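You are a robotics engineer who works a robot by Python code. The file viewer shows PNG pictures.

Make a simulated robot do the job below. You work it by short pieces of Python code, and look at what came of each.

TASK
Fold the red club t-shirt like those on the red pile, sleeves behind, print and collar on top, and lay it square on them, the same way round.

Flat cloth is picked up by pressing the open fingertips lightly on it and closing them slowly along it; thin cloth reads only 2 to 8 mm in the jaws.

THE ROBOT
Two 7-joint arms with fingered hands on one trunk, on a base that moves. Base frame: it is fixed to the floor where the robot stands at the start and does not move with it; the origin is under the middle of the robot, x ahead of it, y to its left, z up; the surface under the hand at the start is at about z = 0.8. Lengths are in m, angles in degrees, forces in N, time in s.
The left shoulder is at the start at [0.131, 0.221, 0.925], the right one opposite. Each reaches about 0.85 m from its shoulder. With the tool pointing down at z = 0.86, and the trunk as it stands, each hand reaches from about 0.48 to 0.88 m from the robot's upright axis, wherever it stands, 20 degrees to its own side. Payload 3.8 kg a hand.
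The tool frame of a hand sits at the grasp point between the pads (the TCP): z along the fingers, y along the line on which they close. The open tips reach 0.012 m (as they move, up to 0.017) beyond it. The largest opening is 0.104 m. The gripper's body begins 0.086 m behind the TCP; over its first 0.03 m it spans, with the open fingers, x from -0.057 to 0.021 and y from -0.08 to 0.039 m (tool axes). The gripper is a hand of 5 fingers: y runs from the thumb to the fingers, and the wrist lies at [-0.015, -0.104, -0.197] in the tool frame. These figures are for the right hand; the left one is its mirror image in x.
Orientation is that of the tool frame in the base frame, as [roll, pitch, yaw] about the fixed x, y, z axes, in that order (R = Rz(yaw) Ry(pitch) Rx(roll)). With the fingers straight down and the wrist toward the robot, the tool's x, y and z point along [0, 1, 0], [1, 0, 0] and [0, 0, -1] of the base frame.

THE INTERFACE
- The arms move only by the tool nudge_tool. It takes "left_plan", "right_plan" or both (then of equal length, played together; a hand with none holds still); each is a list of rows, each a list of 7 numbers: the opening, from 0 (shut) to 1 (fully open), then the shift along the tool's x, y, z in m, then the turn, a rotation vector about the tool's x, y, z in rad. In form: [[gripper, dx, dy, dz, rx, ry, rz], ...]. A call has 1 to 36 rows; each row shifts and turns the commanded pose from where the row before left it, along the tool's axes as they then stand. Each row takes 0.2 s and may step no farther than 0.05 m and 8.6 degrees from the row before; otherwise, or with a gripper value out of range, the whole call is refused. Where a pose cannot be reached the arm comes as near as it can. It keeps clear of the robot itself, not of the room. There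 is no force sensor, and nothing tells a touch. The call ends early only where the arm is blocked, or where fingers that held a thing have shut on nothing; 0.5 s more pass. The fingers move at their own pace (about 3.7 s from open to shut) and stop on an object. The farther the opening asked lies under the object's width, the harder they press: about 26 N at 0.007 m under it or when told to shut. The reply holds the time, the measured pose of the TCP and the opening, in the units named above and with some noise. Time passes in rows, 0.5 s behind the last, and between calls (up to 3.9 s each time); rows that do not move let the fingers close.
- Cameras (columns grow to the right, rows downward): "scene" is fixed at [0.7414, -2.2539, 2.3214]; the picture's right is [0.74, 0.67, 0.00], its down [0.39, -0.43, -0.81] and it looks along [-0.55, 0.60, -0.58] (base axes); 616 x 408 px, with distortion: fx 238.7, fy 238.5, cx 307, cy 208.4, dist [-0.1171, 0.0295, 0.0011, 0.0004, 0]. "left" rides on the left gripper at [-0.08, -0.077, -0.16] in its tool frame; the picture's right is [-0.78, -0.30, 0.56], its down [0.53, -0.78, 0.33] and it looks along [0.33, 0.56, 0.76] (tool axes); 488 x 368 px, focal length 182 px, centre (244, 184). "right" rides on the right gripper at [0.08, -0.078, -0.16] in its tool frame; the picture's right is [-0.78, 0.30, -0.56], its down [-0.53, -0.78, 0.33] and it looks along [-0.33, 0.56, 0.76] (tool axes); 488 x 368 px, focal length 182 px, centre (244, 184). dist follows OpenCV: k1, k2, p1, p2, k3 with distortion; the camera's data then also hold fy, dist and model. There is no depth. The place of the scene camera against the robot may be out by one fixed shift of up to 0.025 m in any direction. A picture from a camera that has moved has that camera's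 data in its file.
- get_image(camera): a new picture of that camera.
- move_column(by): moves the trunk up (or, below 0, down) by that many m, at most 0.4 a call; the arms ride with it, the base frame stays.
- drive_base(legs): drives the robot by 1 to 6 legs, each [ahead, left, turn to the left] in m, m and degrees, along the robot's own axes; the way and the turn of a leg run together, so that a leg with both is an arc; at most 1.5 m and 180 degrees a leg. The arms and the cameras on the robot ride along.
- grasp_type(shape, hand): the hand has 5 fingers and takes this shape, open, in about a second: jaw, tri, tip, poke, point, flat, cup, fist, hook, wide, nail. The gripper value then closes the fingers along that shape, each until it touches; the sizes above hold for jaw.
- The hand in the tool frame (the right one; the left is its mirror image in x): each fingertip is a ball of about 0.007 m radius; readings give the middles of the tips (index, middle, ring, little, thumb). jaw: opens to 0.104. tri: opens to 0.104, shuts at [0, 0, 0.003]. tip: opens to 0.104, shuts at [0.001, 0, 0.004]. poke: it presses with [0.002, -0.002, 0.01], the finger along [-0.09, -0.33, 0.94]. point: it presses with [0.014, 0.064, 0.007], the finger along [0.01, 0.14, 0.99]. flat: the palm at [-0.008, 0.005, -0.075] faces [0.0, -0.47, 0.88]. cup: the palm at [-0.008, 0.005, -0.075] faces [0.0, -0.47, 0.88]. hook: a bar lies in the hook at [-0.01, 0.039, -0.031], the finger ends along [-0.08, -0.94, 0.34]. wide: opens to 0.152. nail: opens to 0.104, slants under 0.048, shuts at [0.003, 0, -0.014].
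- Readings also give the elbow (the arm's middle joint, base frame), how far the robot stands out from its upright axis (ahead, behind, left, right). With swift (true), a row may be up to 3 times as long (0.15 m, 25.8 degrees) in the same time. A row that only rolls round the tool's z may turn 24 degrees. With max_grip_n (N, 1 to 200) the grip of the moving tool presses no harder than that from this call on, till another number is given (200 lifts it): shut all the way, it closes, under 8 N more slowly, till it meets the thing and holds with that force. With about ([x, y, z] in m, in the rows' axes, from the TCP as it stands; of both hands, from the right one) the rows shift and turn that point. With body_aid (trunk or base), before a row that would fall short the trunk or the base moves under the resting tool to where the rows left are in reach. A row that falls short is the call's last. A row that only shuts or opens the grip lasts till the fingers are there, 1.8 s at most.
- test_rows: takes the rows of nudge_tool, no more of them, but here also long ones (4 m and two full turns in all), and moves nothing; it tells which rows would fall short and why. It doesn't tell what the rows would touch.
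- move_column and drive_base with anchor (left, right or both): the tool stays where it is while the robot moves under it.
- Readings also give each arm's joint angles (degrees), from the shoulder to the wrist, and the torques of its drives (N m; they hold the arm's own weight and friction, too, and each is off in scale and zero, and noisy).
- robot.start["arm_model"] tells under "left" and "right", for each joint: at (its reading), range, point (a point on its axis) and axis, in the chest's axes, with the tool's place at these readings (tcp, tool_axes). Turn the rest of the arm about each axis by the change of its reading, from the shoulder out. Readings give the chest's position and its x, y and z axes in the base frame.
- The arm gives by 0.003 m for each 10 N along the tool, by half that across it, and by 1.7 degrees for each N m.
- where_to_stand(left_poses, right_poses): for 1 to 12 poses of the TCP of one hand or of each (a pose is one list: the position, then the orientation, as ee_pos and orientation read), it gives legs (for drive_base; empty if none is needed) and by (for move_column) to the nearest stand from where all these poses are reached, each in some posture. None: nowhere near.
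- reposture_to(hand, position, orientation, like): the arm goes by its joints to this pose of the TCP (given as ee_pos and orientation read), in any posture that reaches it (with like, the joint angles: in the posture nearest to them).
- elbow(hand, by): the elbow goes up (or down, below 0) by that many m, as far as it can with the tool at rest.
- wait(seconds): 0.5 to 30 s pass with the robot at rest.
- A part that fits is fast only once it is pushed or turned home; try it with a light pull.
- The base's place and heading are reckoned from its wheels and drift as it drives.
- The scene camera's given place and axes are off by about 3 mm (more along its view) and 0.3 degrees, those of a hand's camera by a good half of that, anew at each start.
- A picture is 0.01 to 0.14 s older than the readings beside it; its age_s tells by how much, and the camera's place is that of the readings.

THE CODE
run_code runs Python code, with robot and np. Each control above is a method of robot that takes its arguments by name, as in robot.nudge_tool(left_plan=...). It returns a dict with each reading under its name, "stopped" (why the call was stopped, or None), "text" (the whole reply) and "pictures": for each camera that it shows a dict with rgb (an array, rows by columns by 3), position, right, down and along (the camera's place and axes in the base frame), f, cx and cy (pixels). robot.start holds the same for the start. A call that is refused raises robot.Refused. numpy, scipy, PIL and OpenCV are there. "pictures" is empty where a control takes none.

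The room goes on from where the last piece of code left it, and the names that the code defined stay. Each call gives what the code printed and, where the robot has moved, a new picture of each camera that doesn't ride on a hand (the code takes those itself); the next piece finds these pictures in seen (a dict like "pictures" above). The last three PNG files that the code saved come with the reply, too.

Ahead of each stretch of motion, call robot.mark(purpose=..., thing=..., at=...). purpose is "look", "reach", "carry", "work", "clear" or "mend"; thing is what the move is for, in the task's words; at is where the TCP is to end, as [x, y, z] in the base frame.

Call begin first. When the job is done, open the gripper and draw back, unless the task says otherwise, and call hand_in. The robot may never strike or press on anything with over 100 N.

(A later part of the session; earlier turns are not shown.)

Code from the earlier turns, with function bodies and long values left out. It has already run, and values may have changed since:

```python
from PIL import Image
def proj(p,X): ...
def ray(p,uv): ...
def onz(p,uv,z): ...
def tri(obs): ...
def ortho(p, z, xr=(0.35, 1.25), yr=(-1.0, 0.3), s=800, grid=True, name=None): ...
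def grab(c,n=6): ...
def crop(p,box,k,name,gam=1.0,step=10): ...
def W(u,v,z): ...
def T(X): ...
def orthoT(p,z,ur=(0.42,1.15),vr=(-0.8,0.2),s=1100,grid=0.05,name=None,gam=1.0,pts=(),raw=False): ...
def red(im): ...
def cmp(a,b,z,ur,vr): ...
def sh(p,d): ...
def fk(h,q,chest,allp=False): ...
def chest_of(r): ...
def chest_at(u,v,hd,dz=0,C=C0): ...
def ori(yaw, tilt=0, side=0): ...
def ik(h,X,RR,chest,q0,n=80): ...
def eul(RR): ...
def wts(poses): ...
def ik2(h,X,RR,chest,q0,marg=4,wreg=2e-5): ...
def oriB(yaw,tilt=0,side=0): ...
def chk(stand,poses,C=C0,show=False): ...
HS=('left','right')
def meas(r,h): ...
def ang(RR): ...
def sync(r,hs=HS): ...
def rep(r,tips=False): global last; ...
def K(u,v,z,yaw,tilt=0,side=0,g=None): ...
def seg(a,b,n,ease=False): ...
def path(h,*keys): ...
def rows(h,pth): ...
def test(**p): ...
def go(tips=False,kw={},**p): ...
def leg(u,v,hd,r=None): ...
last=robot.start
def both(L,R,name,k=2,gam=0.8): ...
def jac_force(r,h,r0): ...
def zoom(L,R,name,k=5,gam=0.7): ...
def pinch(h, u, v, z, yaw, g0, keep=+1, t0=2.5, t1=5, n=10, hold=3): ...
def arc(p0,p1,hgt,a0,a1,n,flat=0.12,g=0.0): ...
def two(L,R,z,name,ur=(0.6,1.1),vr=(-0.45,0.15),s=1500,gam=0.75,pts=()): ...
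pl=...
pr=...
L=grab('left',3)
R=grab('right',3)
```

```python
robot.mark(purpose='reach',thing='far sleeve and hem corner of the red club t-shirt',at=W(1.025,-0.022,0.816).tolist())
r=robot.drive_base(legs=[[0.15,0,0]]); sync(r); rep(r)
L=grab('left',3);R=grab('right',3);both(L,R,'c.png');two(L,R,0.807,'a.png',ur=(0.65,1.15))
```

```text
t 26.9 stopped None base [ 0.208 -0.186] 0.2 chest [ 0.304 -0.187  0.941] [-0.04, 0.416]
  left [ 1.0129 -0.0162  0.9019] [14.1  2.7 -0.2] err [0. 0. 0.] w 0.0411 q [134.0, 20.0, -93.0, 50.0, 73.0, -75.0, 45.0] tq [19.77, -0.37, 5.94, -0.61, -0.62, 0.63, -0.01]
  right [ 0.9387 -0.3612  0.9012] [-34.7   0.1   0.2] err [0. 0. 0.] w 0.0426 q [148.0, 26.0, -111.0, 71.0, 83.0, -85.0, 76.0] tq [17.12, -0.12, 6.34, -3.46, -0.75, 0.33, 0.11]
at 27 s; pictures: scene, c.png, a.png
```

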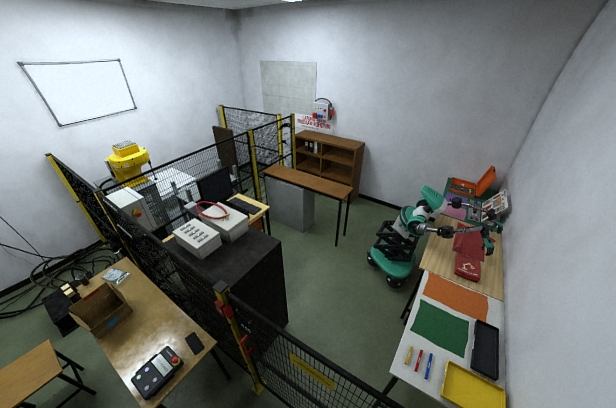

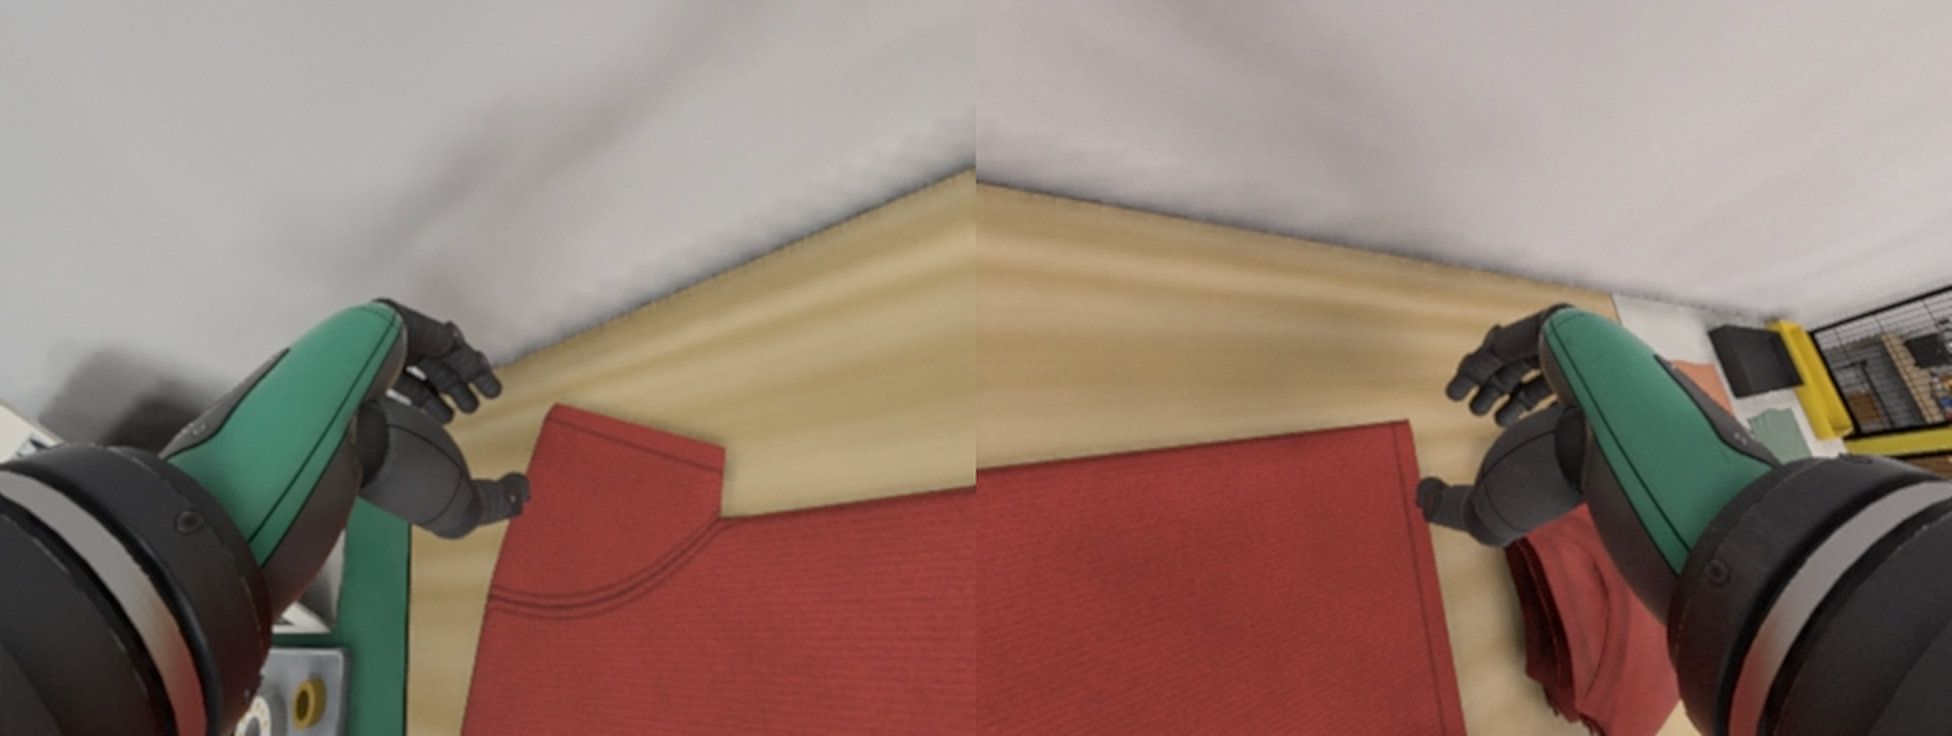

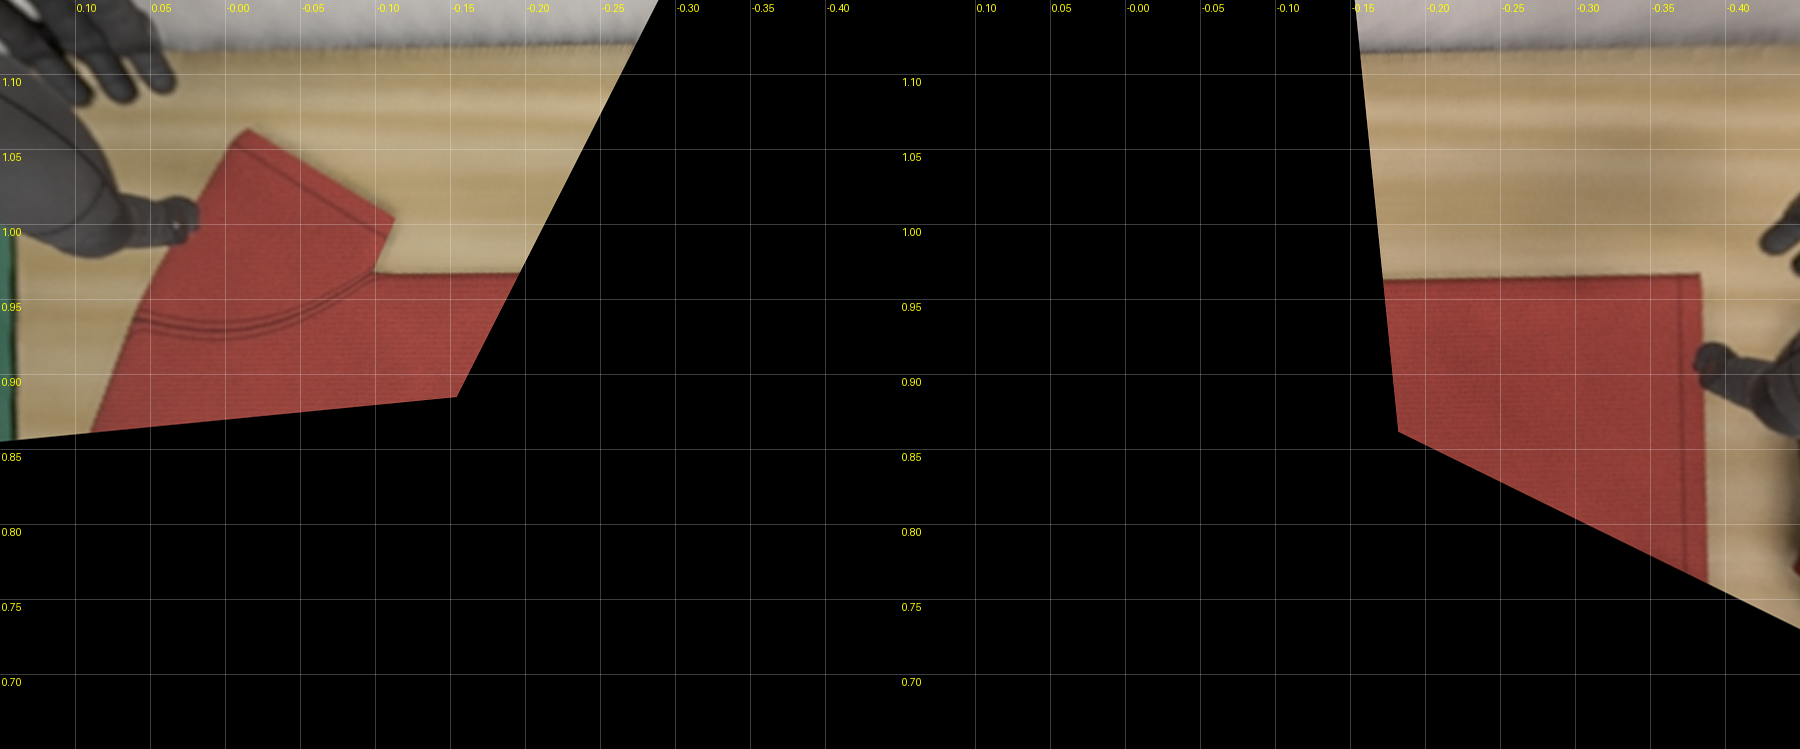

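```python
r_air=last
pl=path('left',(K(1.022,-0.026,0.828,14,1,g=0.37),5),(K(1.022,-0.026,0.8155,14,1),3))
pr=path('right',(K(0.9385,-0.353,0.828,-40,1,g=0.37),5),(K(0.9385,-0.353,0.8155,-40,1),3))
test(left=pl,right=pr)
go(tips=True,left=pl,right=pr)
for h in HS: print(h,jac_force(last,h,r_air))
L=grab('left',3);R=grab('right',3);zoom(L,R,'a.png')
```

```text
left 8 max step 0.015 0.3
right 8 max step 0.015 1.1
every row is in reach
left fingertips at the last pose, as now bent (base frame): [[1.043, 0.133, 0.811], [1.036, 0.149, 0.811], [1.031, 0.164, 0.815], [1.027, 0.18, 0.827], [0.988, 0.117, 0.811]]
right fingertips at the last pose, as now bent (base frame): [[1.008, -0.217, 0.811], [1.0, -0.232, 0.811], [0.992, -0.245, 0.815], [0.986, -0.259, 0.827], [0.956, -0.192, 0.811]]
t 29.0 stopped None base [ 0.208 -0.186] 0.2 chest [ 0.305 -0.187  0.941] [-0.04, 0.416]
  left [ 1.0224 -0.0257  0.8147] [14.2  1.2 -0.1] err [ 0.4  0.3 -0.8] w 0.039 q [126.0, 20.0, -94.0, 51.0, 70.0, -69.0, 49.0] tq [20.8, -1.2, 6.42, -0.64, -0.53, 0.42, -0.06]
     tips [[-0.0058, 0.0264, 0.0037], [0.0103, 0.0267, 0.0033], [0.0269, 0.0268, 0.0], [0.0429, 0.0286, -0.012], [0.0002, -0.0273, 0.0026]]
  right [ 0.9389 -0.3531  0.8176] [-39.8   1.    0. ] err [ 0.4 -0.1  2.1] w 0.0396 q [142.0, 25.0, -115.0, 76.0, 78.0, -82.0, 89.0] tq [15.05, -0.7, 5.81, -3.37, -0.35, -0.06, -0.02]
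     tips [[0.0056, 0.0264, 0.0034], [-0.0109, 0.0255, 0.0046], [-0.0273, 0.0263, 0.0003], [-0.043, 0.0289, -0.0116], [0.0009, -0.0272, 0.0033]]
left [-1.1 -0.7  1.6]
right [ 0.3  0.5 -3.2]
at 29 s; pictures: scene, a.png
```

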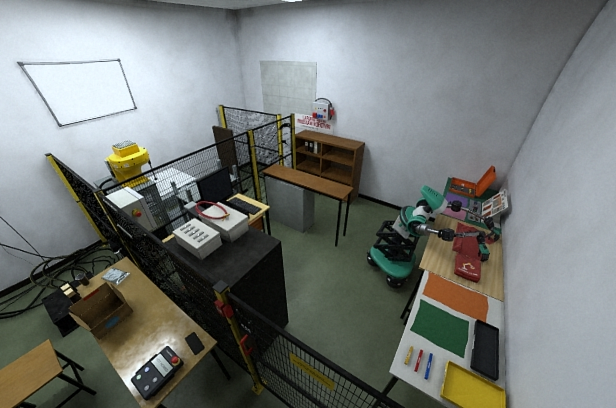

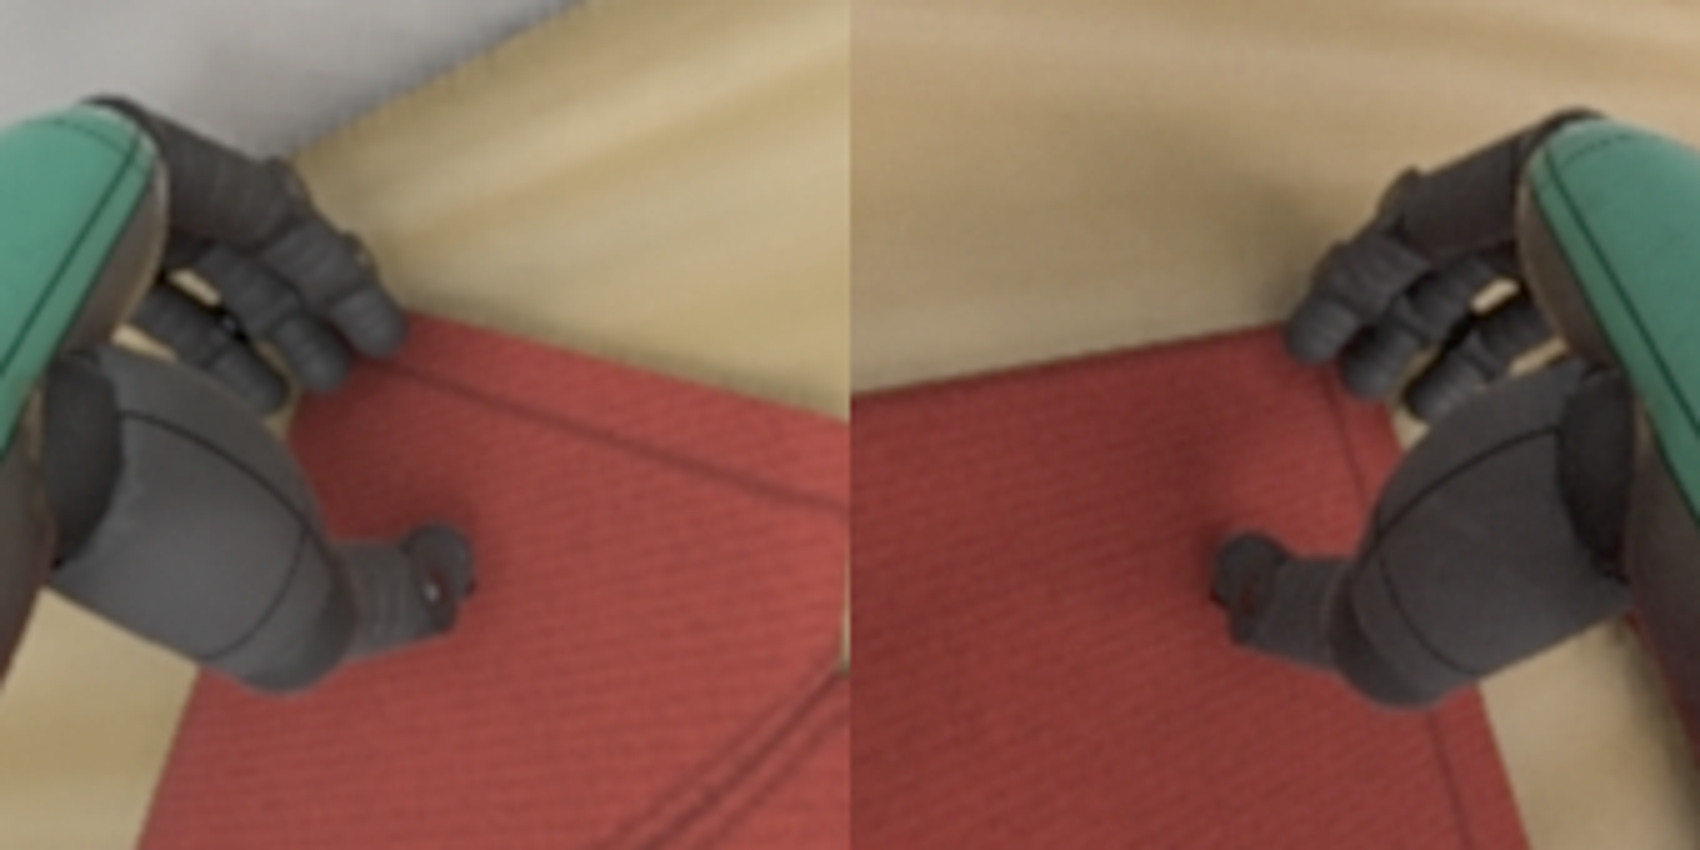

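```python
r_air=last
go(left=path('left',(K(1.022,-0.026,0.8115,14,1),2)))
print(jac_force(last,'left',r_air))
```

```text
t 29.7 stopped None base [ 0.208 -0.186] 0.2 chest [ 0.304 -0.187  0.941] [-0.04, 0.416]
  left [ 1.0217 -0.0258  0.8139] [14.2  1.2 -0.2] err [-0.3  0.2  2.4] w 0.039 q [126.0, 20.0, -93.0, 52.0, 69.0, -69.0, 49.0] tq [17.21, -0.51, 5.33, -0.5, -0.3, 0.11, -0.09]
  right [ 0.9386 -0.3529  0.8176] [-39.9   0.9   0. ] err [0.1 0.1 2.1] w 0.0399 q [142.0, 25.0, -114.0, 76.0, 78.0, -82.0, 89.0] tq [15.23, -0.13, 5.6, -3.18, -0.54, -0.05, 0.03]
[ 0.2  0.6 -5. ]
at 30 s; pictures: scene
```

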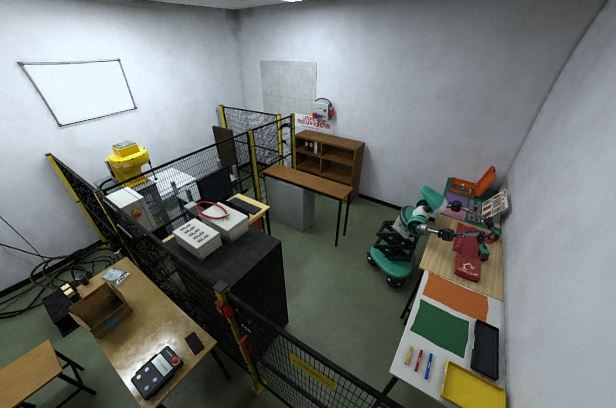

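```python
go(tips=True,left=pinch('left',1.022,-0.026,0.812,14,0.37,keep=-1,t0=1,t1=3,n=9),right=pinch('right',0.9385,-0.353,0.8157,-40,0.37,keep=-1,t0=1,t1=3,n=9))
L=grab('left',3);R=grab('right',3);zoom(L,R,'a.png')
```

```text
t 32.7 stopped None base [ 0.208 -0.186] 0.0 chest [ 0.305 -0.187  0.94 ] [-0.04, 0.416]
  left [ 1.0046 -0.0305  0.8113] [14.2  2.9 -0.1] err [ 0.4 -0.1 -0.7] w 0.0 q [128.0, 25.0, -97.0, 62.0, 68.0, -69.0, 56.0] tq [19.56, -1.44, 7.14, -1.19, -0.54, 0.28, -0.07]
     tips [[-0.009, -0.002, 0.0008], [0.011, 0.0012, 0.0014], [0.0273, 0.0032, 0.0005], [0.0417, 0.0046, -0.0116], [-0.001, 0.0152, -0.0086]]
  right [ 0.9247 -0.3406  0.8169] [-39.9   3.1   0. ] err [0.2 0.6 1.2] w 0.0 q [143.0, 26.0, -115.0, 81.0, 76.0, -84.0, 94.0] tq [15.8, 0.1, 5.99, -3.62, -0.42, -0.12, -0.02]
     tips [[0.007, 0.0071, 0.0043], [-0.011, 0.0048, 0.0031], [-0.0268, 0.0012, 0.0004], [-0.043, 0.0027, -0.0113], [-0.0006, 0.0064, -0.0019]]
at 33 s; pictures: scene, a.png
```

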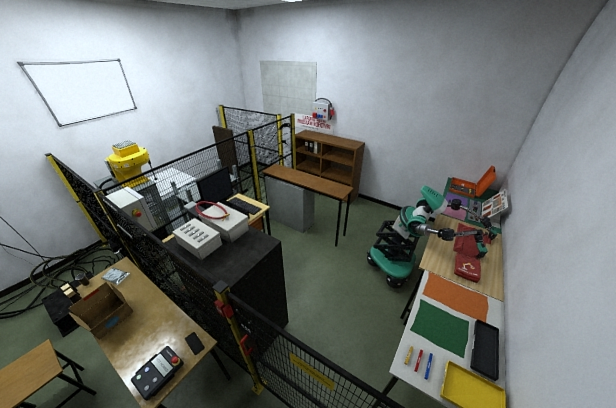

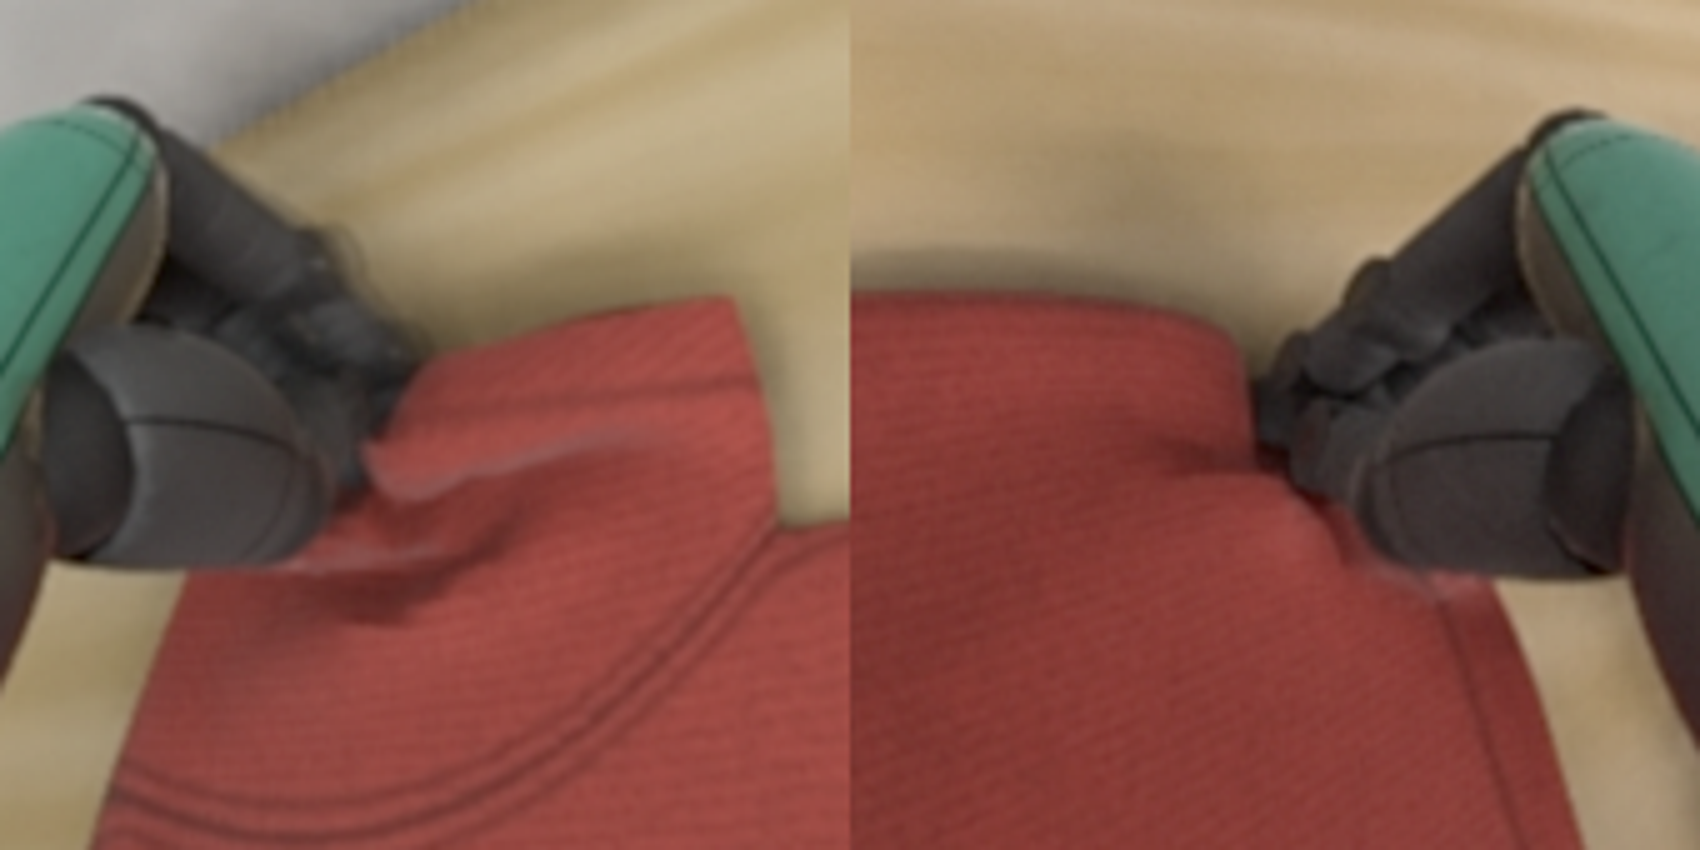

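```python
r=robot.get_image(camera='left'); print(r['text'][:1500])
L=grab('left',2);R=grab('right',2);zoom(L,R,'a.png',gam=0.5);two(L,R,0.807,'b.png',ur=(0.8,1.12),gam=0.6)
S=grab('scene',6);crop(S,(440,205,510,275),12,'c.png',0.7)
```

```text
taken
at 38 s; pictures: a.png, b.png, c.png
```

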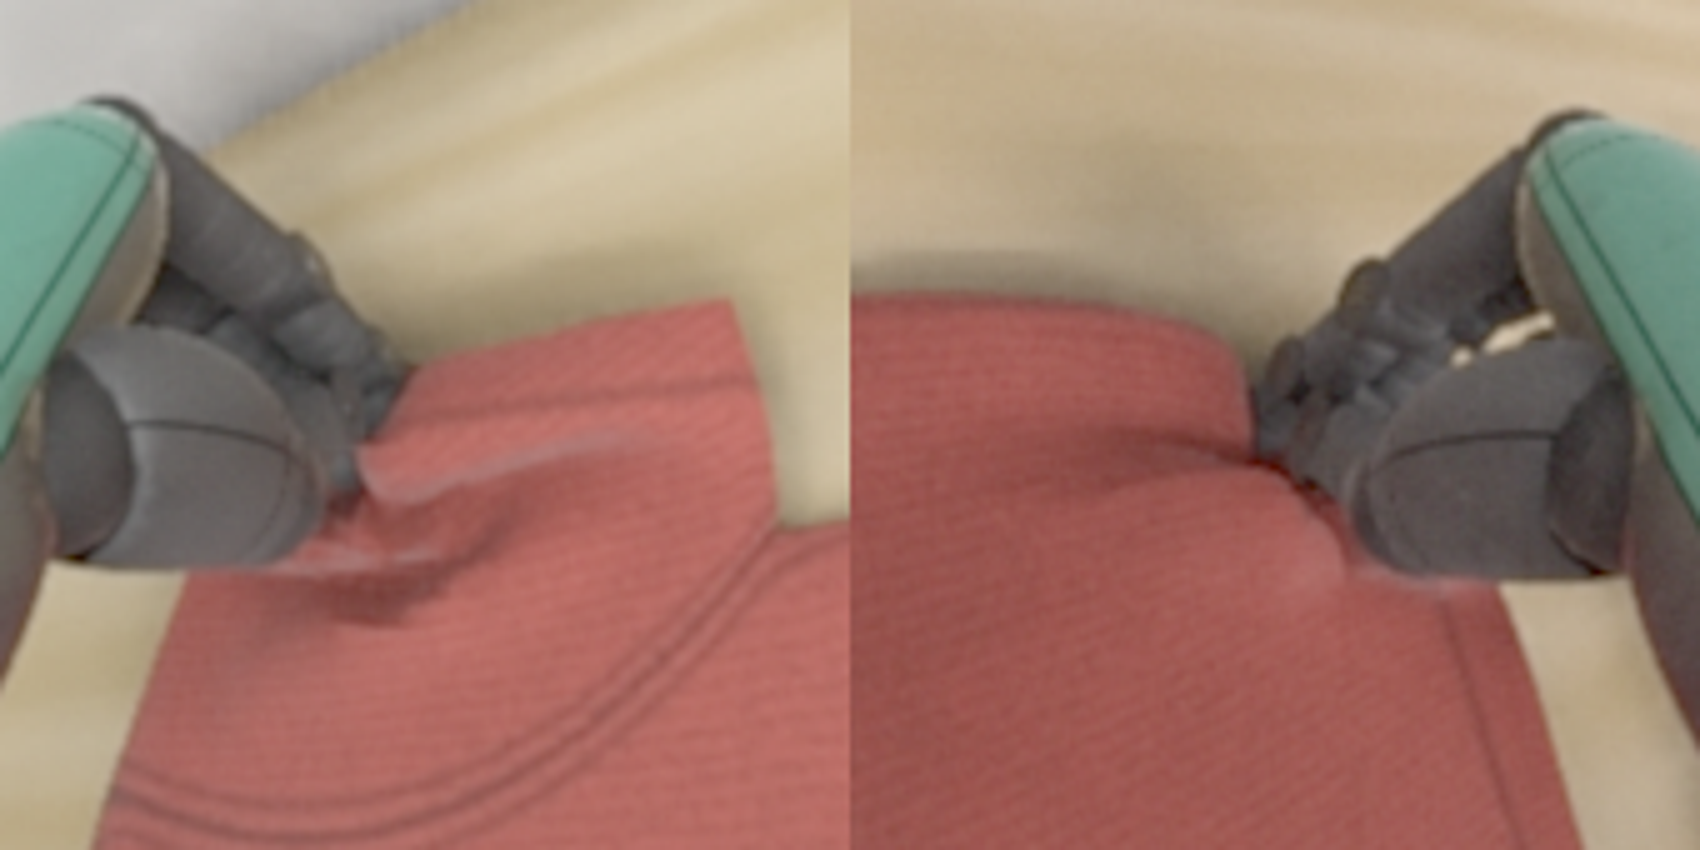

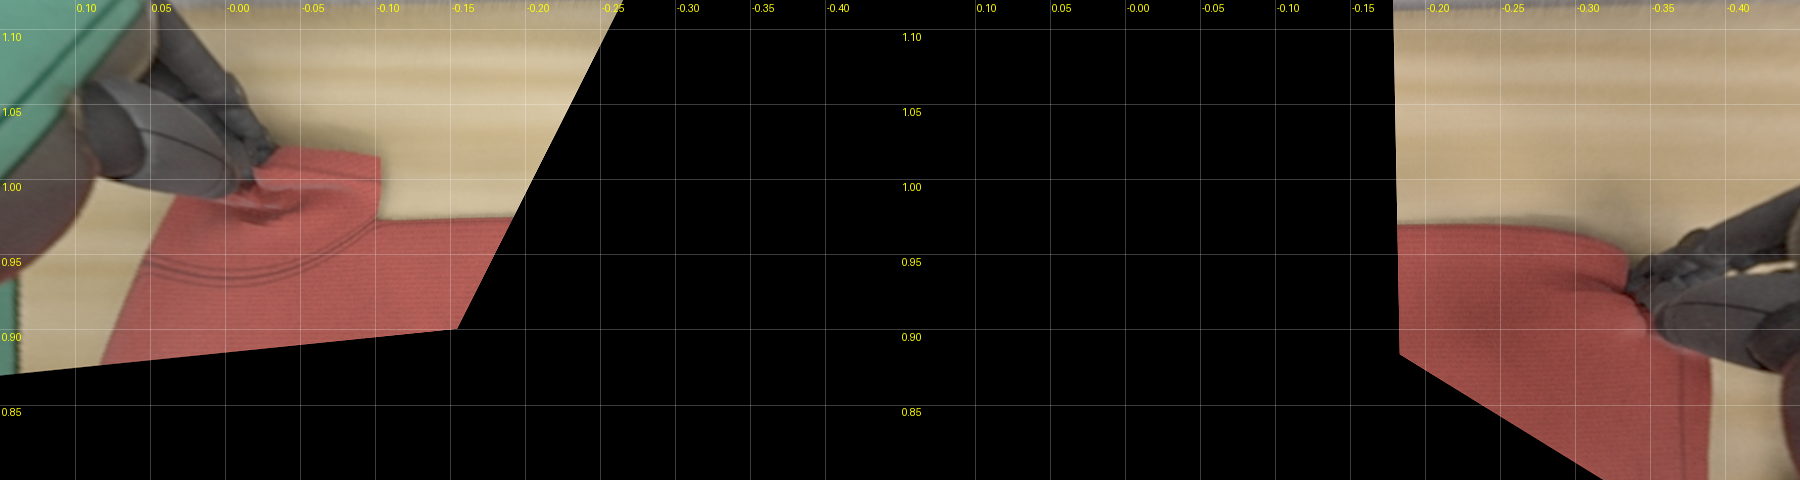

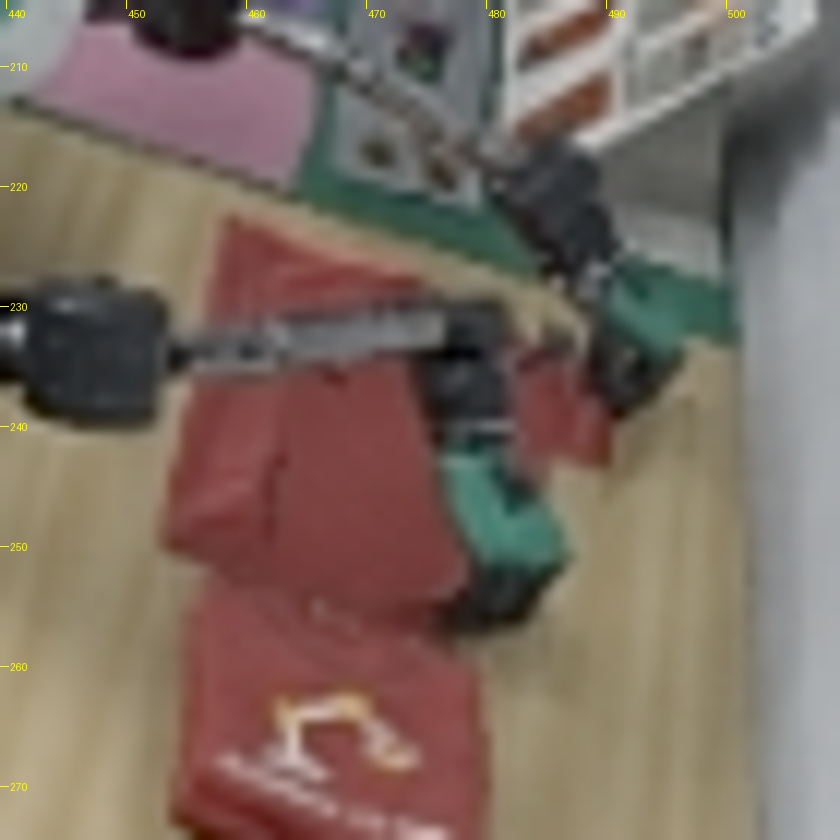

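```python
robot.mark(purpose='mend',thing='missed pinch on the far sleeve and hem corner of the red club t-shirt',at=W(0.995,-0.03,0.815).tolist())
pl=path('left',(K(1.004,-0.03,0.838,14,3,g=0.1),3),(K(0.997,-0.032,0.845,14,3,g=0.45),6))
pr=path('right',(K(0.9245,-0.341,0.842,-40,3,g=0.1),3),(K(0.918,-0.338,0.848,-40,3,g=0.45),6))
go(tips=True,left=pl,right=pr)
L=grab('left',2);R=grab('right',2);zoom(L,R,'a.png',gam=0.6);two(L,R,0.81,'b.png',ur=(0.8,1.12),gam=0.6)
```

```text
t 40.1 stopped None base [ 0.208 -0.186] 0.2 chest [ 0.305 -0.187  0.94 ] [-0.04, 0.416]
  left [ 0.9975 -0.0315  0.8444] [14.2  2.8 -0.1] err [ 0.5  0.5 -0.6] w 0.0294 q [130.0, 25.0, -95.0, 63.0, 69.0, -73.0, 55.0] tq [20.24, -1.01, 7.28, -1.43, -0.61, 0.43, -0.03]
     tips [[-0.0068, 0.025, 0.0034], [0.0121, 0.0261, 0.0042], [0.0275, 0.0291, 0.0008], [0.0441, 0.032, -0.0118], [0.0004, -0.0245, 0.0032]]
  right [ 0.919  -0.3378  0.8487] [-39.8   3.1  -0.1] err [1.  0.2 0.7] w 0.0429 q [146.0, 25.0, -114.0, 81.0, 78.0, -86.0, 92.0] tq [16.67, -0.35, 6.83, -3.91, -0.78, 0.02, 0.06]
     tips [[0.0056, 0.0297, 0.004], [-0.0115, 0.0294, 0.0035], [-0.0269, 0.0303, 0.0002], [-0.0431, 0.0331, -0.0114], [0.0002, -0.0311, 0.0032]]
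at 40 s; pictures: scene, a.png, b.png
```

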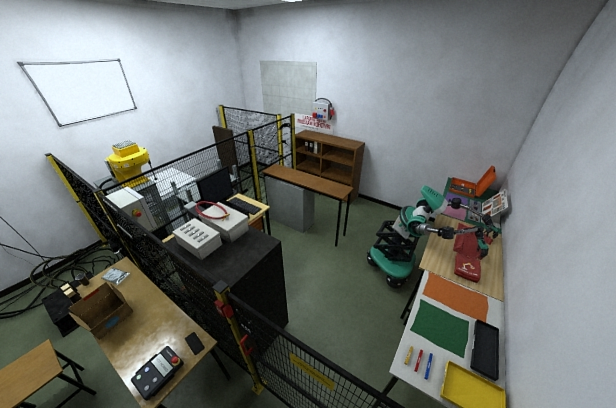

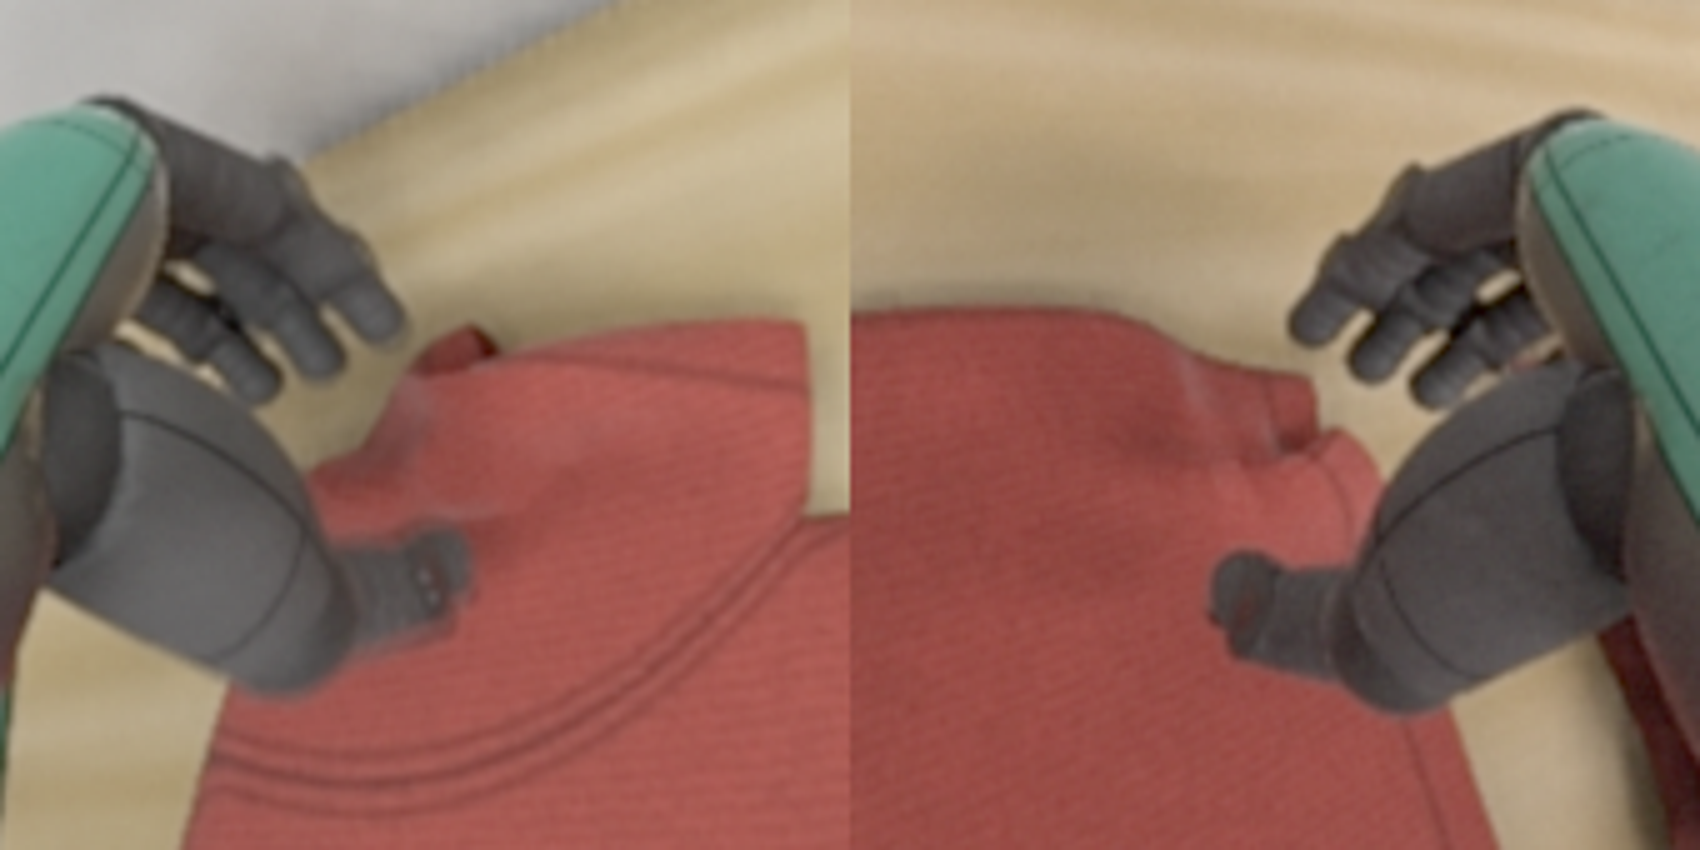

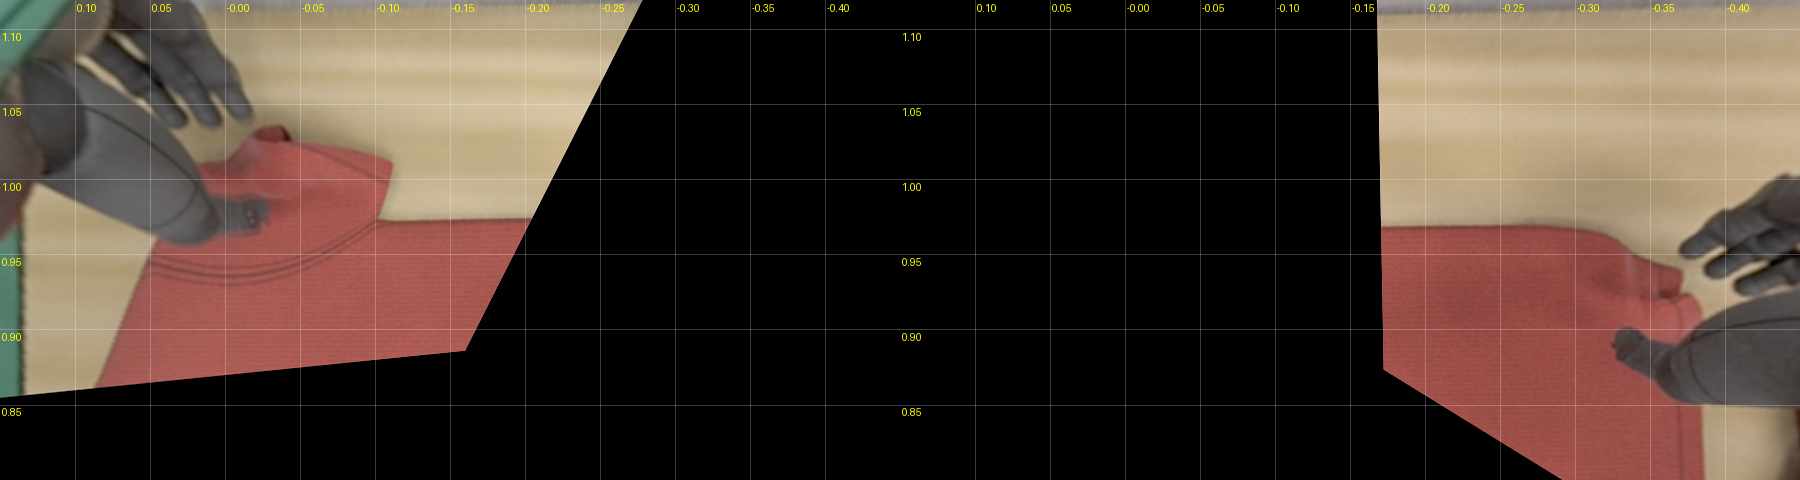

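```python
L=grab('left',4);R=grab('right',4)
def tipsT(r,h):
    X,RR=meas(r,h); return np.array([T(X+RR@np.array(t)) for t in r[h+'_fingertips']])
a=orthoT(L,0.812,(0.92,1.08),(-0.13,0.07),4500,grid=0.02,gam=0.6);b=orthoT(R,0.812,(0.84,1.0),(-0.44,-0.24),4500,grid=0.02,gam=0.6)
Image.fromarray(np.hstack([np.array(a),np.array(b)])).save('a.png')
```

```text
at 40 s; pictures: a.png
```

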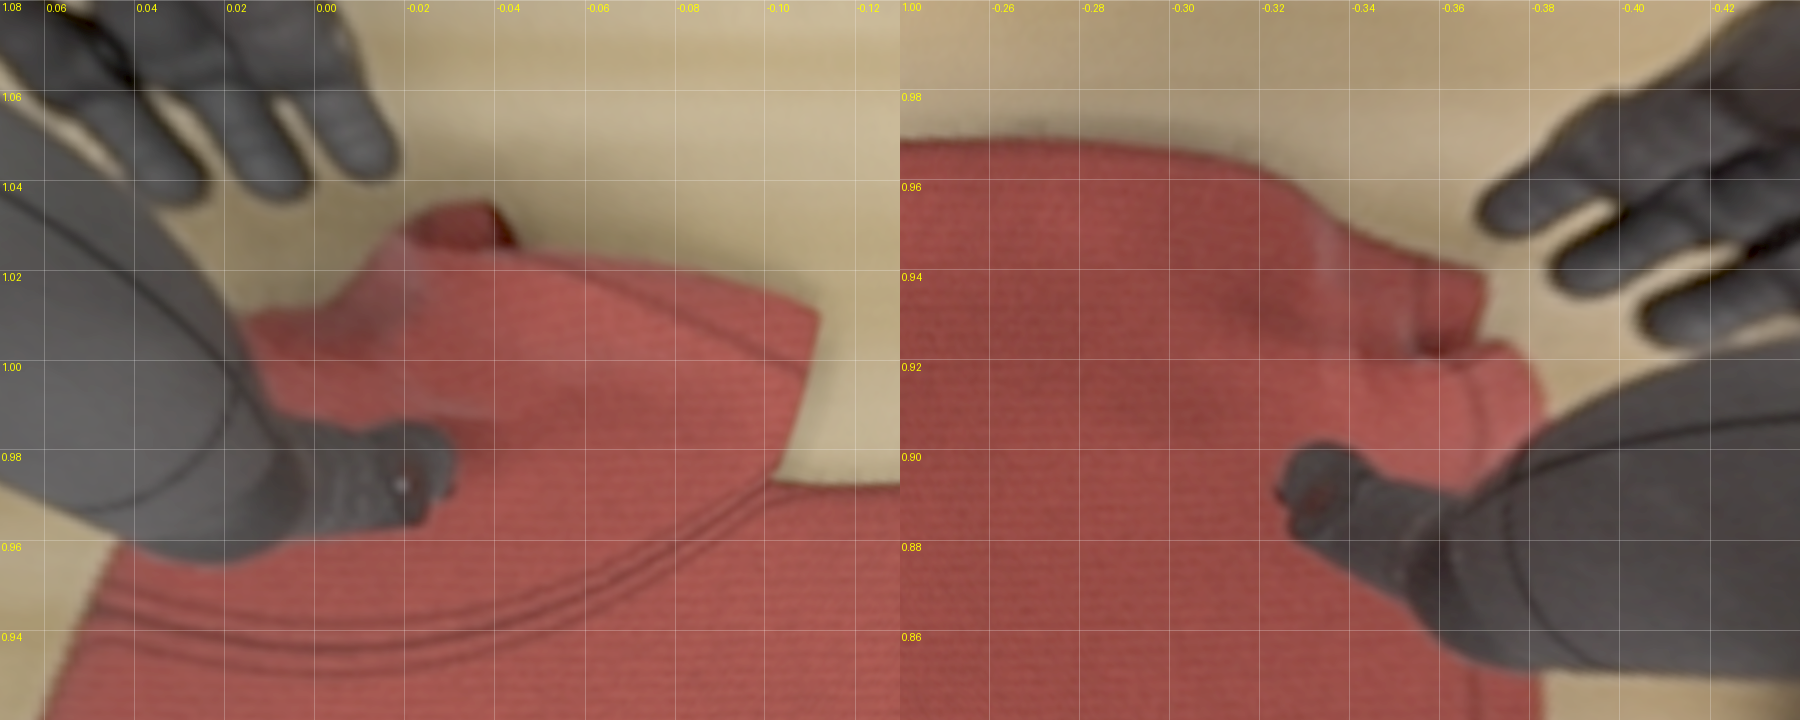

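```python
r_air=last
pl=path('left',(K(1.010,-0.038,0.832,8,3,g=0.45),3),(K(1.010,-0.038,0.8115,8,3),4))
pr=path('right',(K(0.922,-0.343,0.835,-42,3,g=0.38),3),(K(0.922,-0.343,0.8152,-42,3),4))
go(tips=True,left=pl,right=pr)
for h in HS: print(h,jac_force(last,h,r_air))
L=grab('left',2);R=grab('right',2);zoom(L,R,'a.png',gam=0.6)
```

```text
t 42.1 stopped None base [ 0.208 -0.186] 0.2 chest [ 0.304 -0.187  0.941] [-0.04, 0.416]
  left [ 1.0098 -0.0379  0.8149] [ 8.1  2.7 -0.1] err [-0.2  0.1  3.4] w 0.0459 q [126.0, 24.0, -94.0, 60.0, 69.0, -67.0, 48.0] tq [16.48, -1.76, 5.56, -0.54, -0.16, -0.03, -0.1]
     tips [[-0.0059, 0.0295, 0.0039], [0.011, 0.03, 0.0039], [0.0268, 0.0312, 0.0003], [0.0425, 0.0326, -0.0116], [0.0001, -0.0295, 0.0021]]
  right [ 0.9222 -0.3427  0.8184] [-41.9   3.1   0.1] err [0.2 0.3 3.2] w 0.0393 q [143.0, 25.0, -114.0, 81.0, 76.0, -85.0, 95.0] tq [13.81, 0.45, 5.48, -2.58, -0.43, -0.06, 0.07]
     tips [[0.006, 0.0269, 0.0041], [-0.0122, 0.0274, 0.0044], [-0.0273, 0.0277, 0.0002], [-0.0429, 0.0298, -0.0125], [-0.0004, -0.0273, 0.0038]]
left [-0.9 -1.  -5.5]
right [-1.6 -1.  -4.4]
at 42 s; pictures: scene, a.png
```

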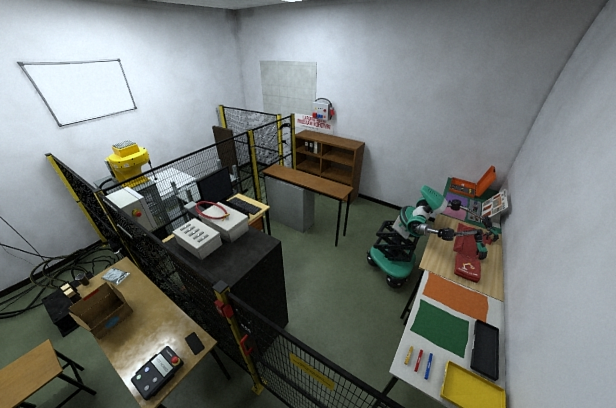

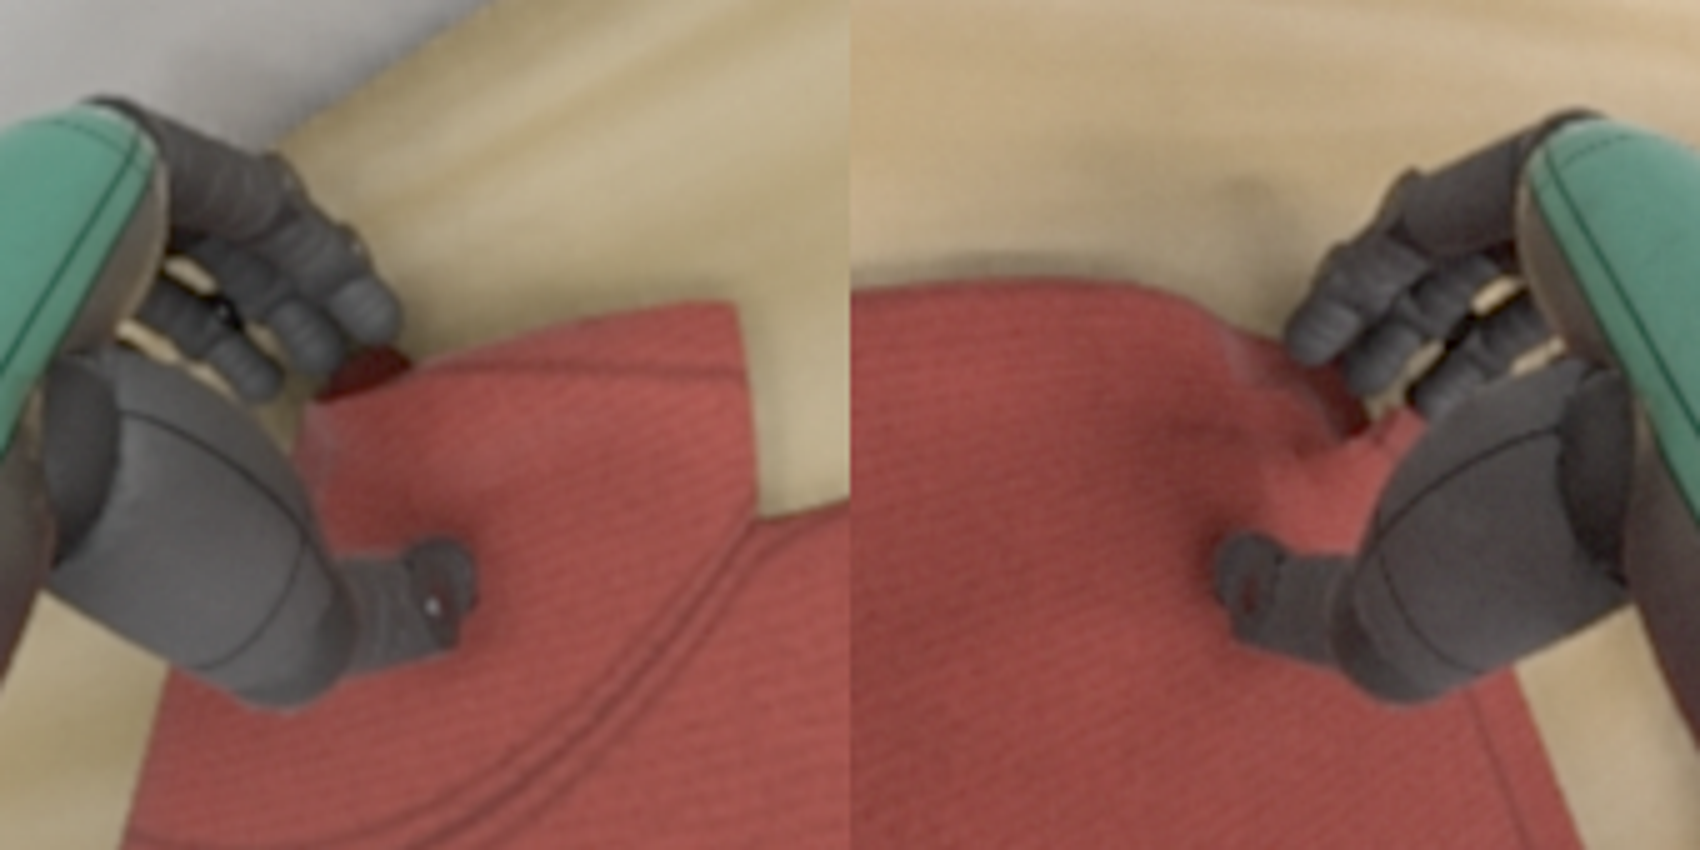

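```python
go(tips=True,left=pinch('left',1.010,-0.038,0.8115,8,0.45,keep=-0.6,t0=3,t1=6,n=11),right=pinch('right',0.922,-0.343,0.8152,-42,0.38,keep=-0.5,t0=3,t1=6,n=11))
L=grab('left',2);R=grab('right',2);zoom(L,R,'a.png',gam=0.6)
```

```text
t 45.6 stopped None base [ 0.208 -0.186] 0.0 chest [ 0.304 -0.187  0.942] [-0.04, 0.416]
  left [ 0.9972 -0.0393  0.8118] [7.9 5.9 0. ] err [0.4 0.5 0.3] w 0.0075 q [128.0, 29.0, -97.0, 70.0, 66.0, -65.0, 55.0] tq [19.36, -0.37, 7.11, -1.08, -0.48, 0.11, -0.06]
     tips [[-0.0063, 0.0126, 0.0038], [0.0114, 0.0097, 0.0023], [0.0266, 0.0071, 0.0004], [0.0427, 0.0091, -0.0123], [-0.0017, 0.0006, -0.0009]]
  right [ 0.9152 -0.3366  0.8165] [-41.8   5.8  -0.2] err [0.2 0.1 1.3] w 0.0036 q [144.0, 25.0, -116.0, 84.0, 74.0, -86.0, 99.0] tq [16.27, 0.38, 6.24, -3.38, -0.61, -0.06, 0.04]
     tips [[0.0035, 0.0119, 0.0042], [-0.0111, 0.0099, 0.0044], [-0.027, 0.0047, 0.0012], [-0.0433, 0.0062, -0.0118], [-0.0015, -0.0008, 0.0002]]
at 46 s; pictures: scene, a.png
```

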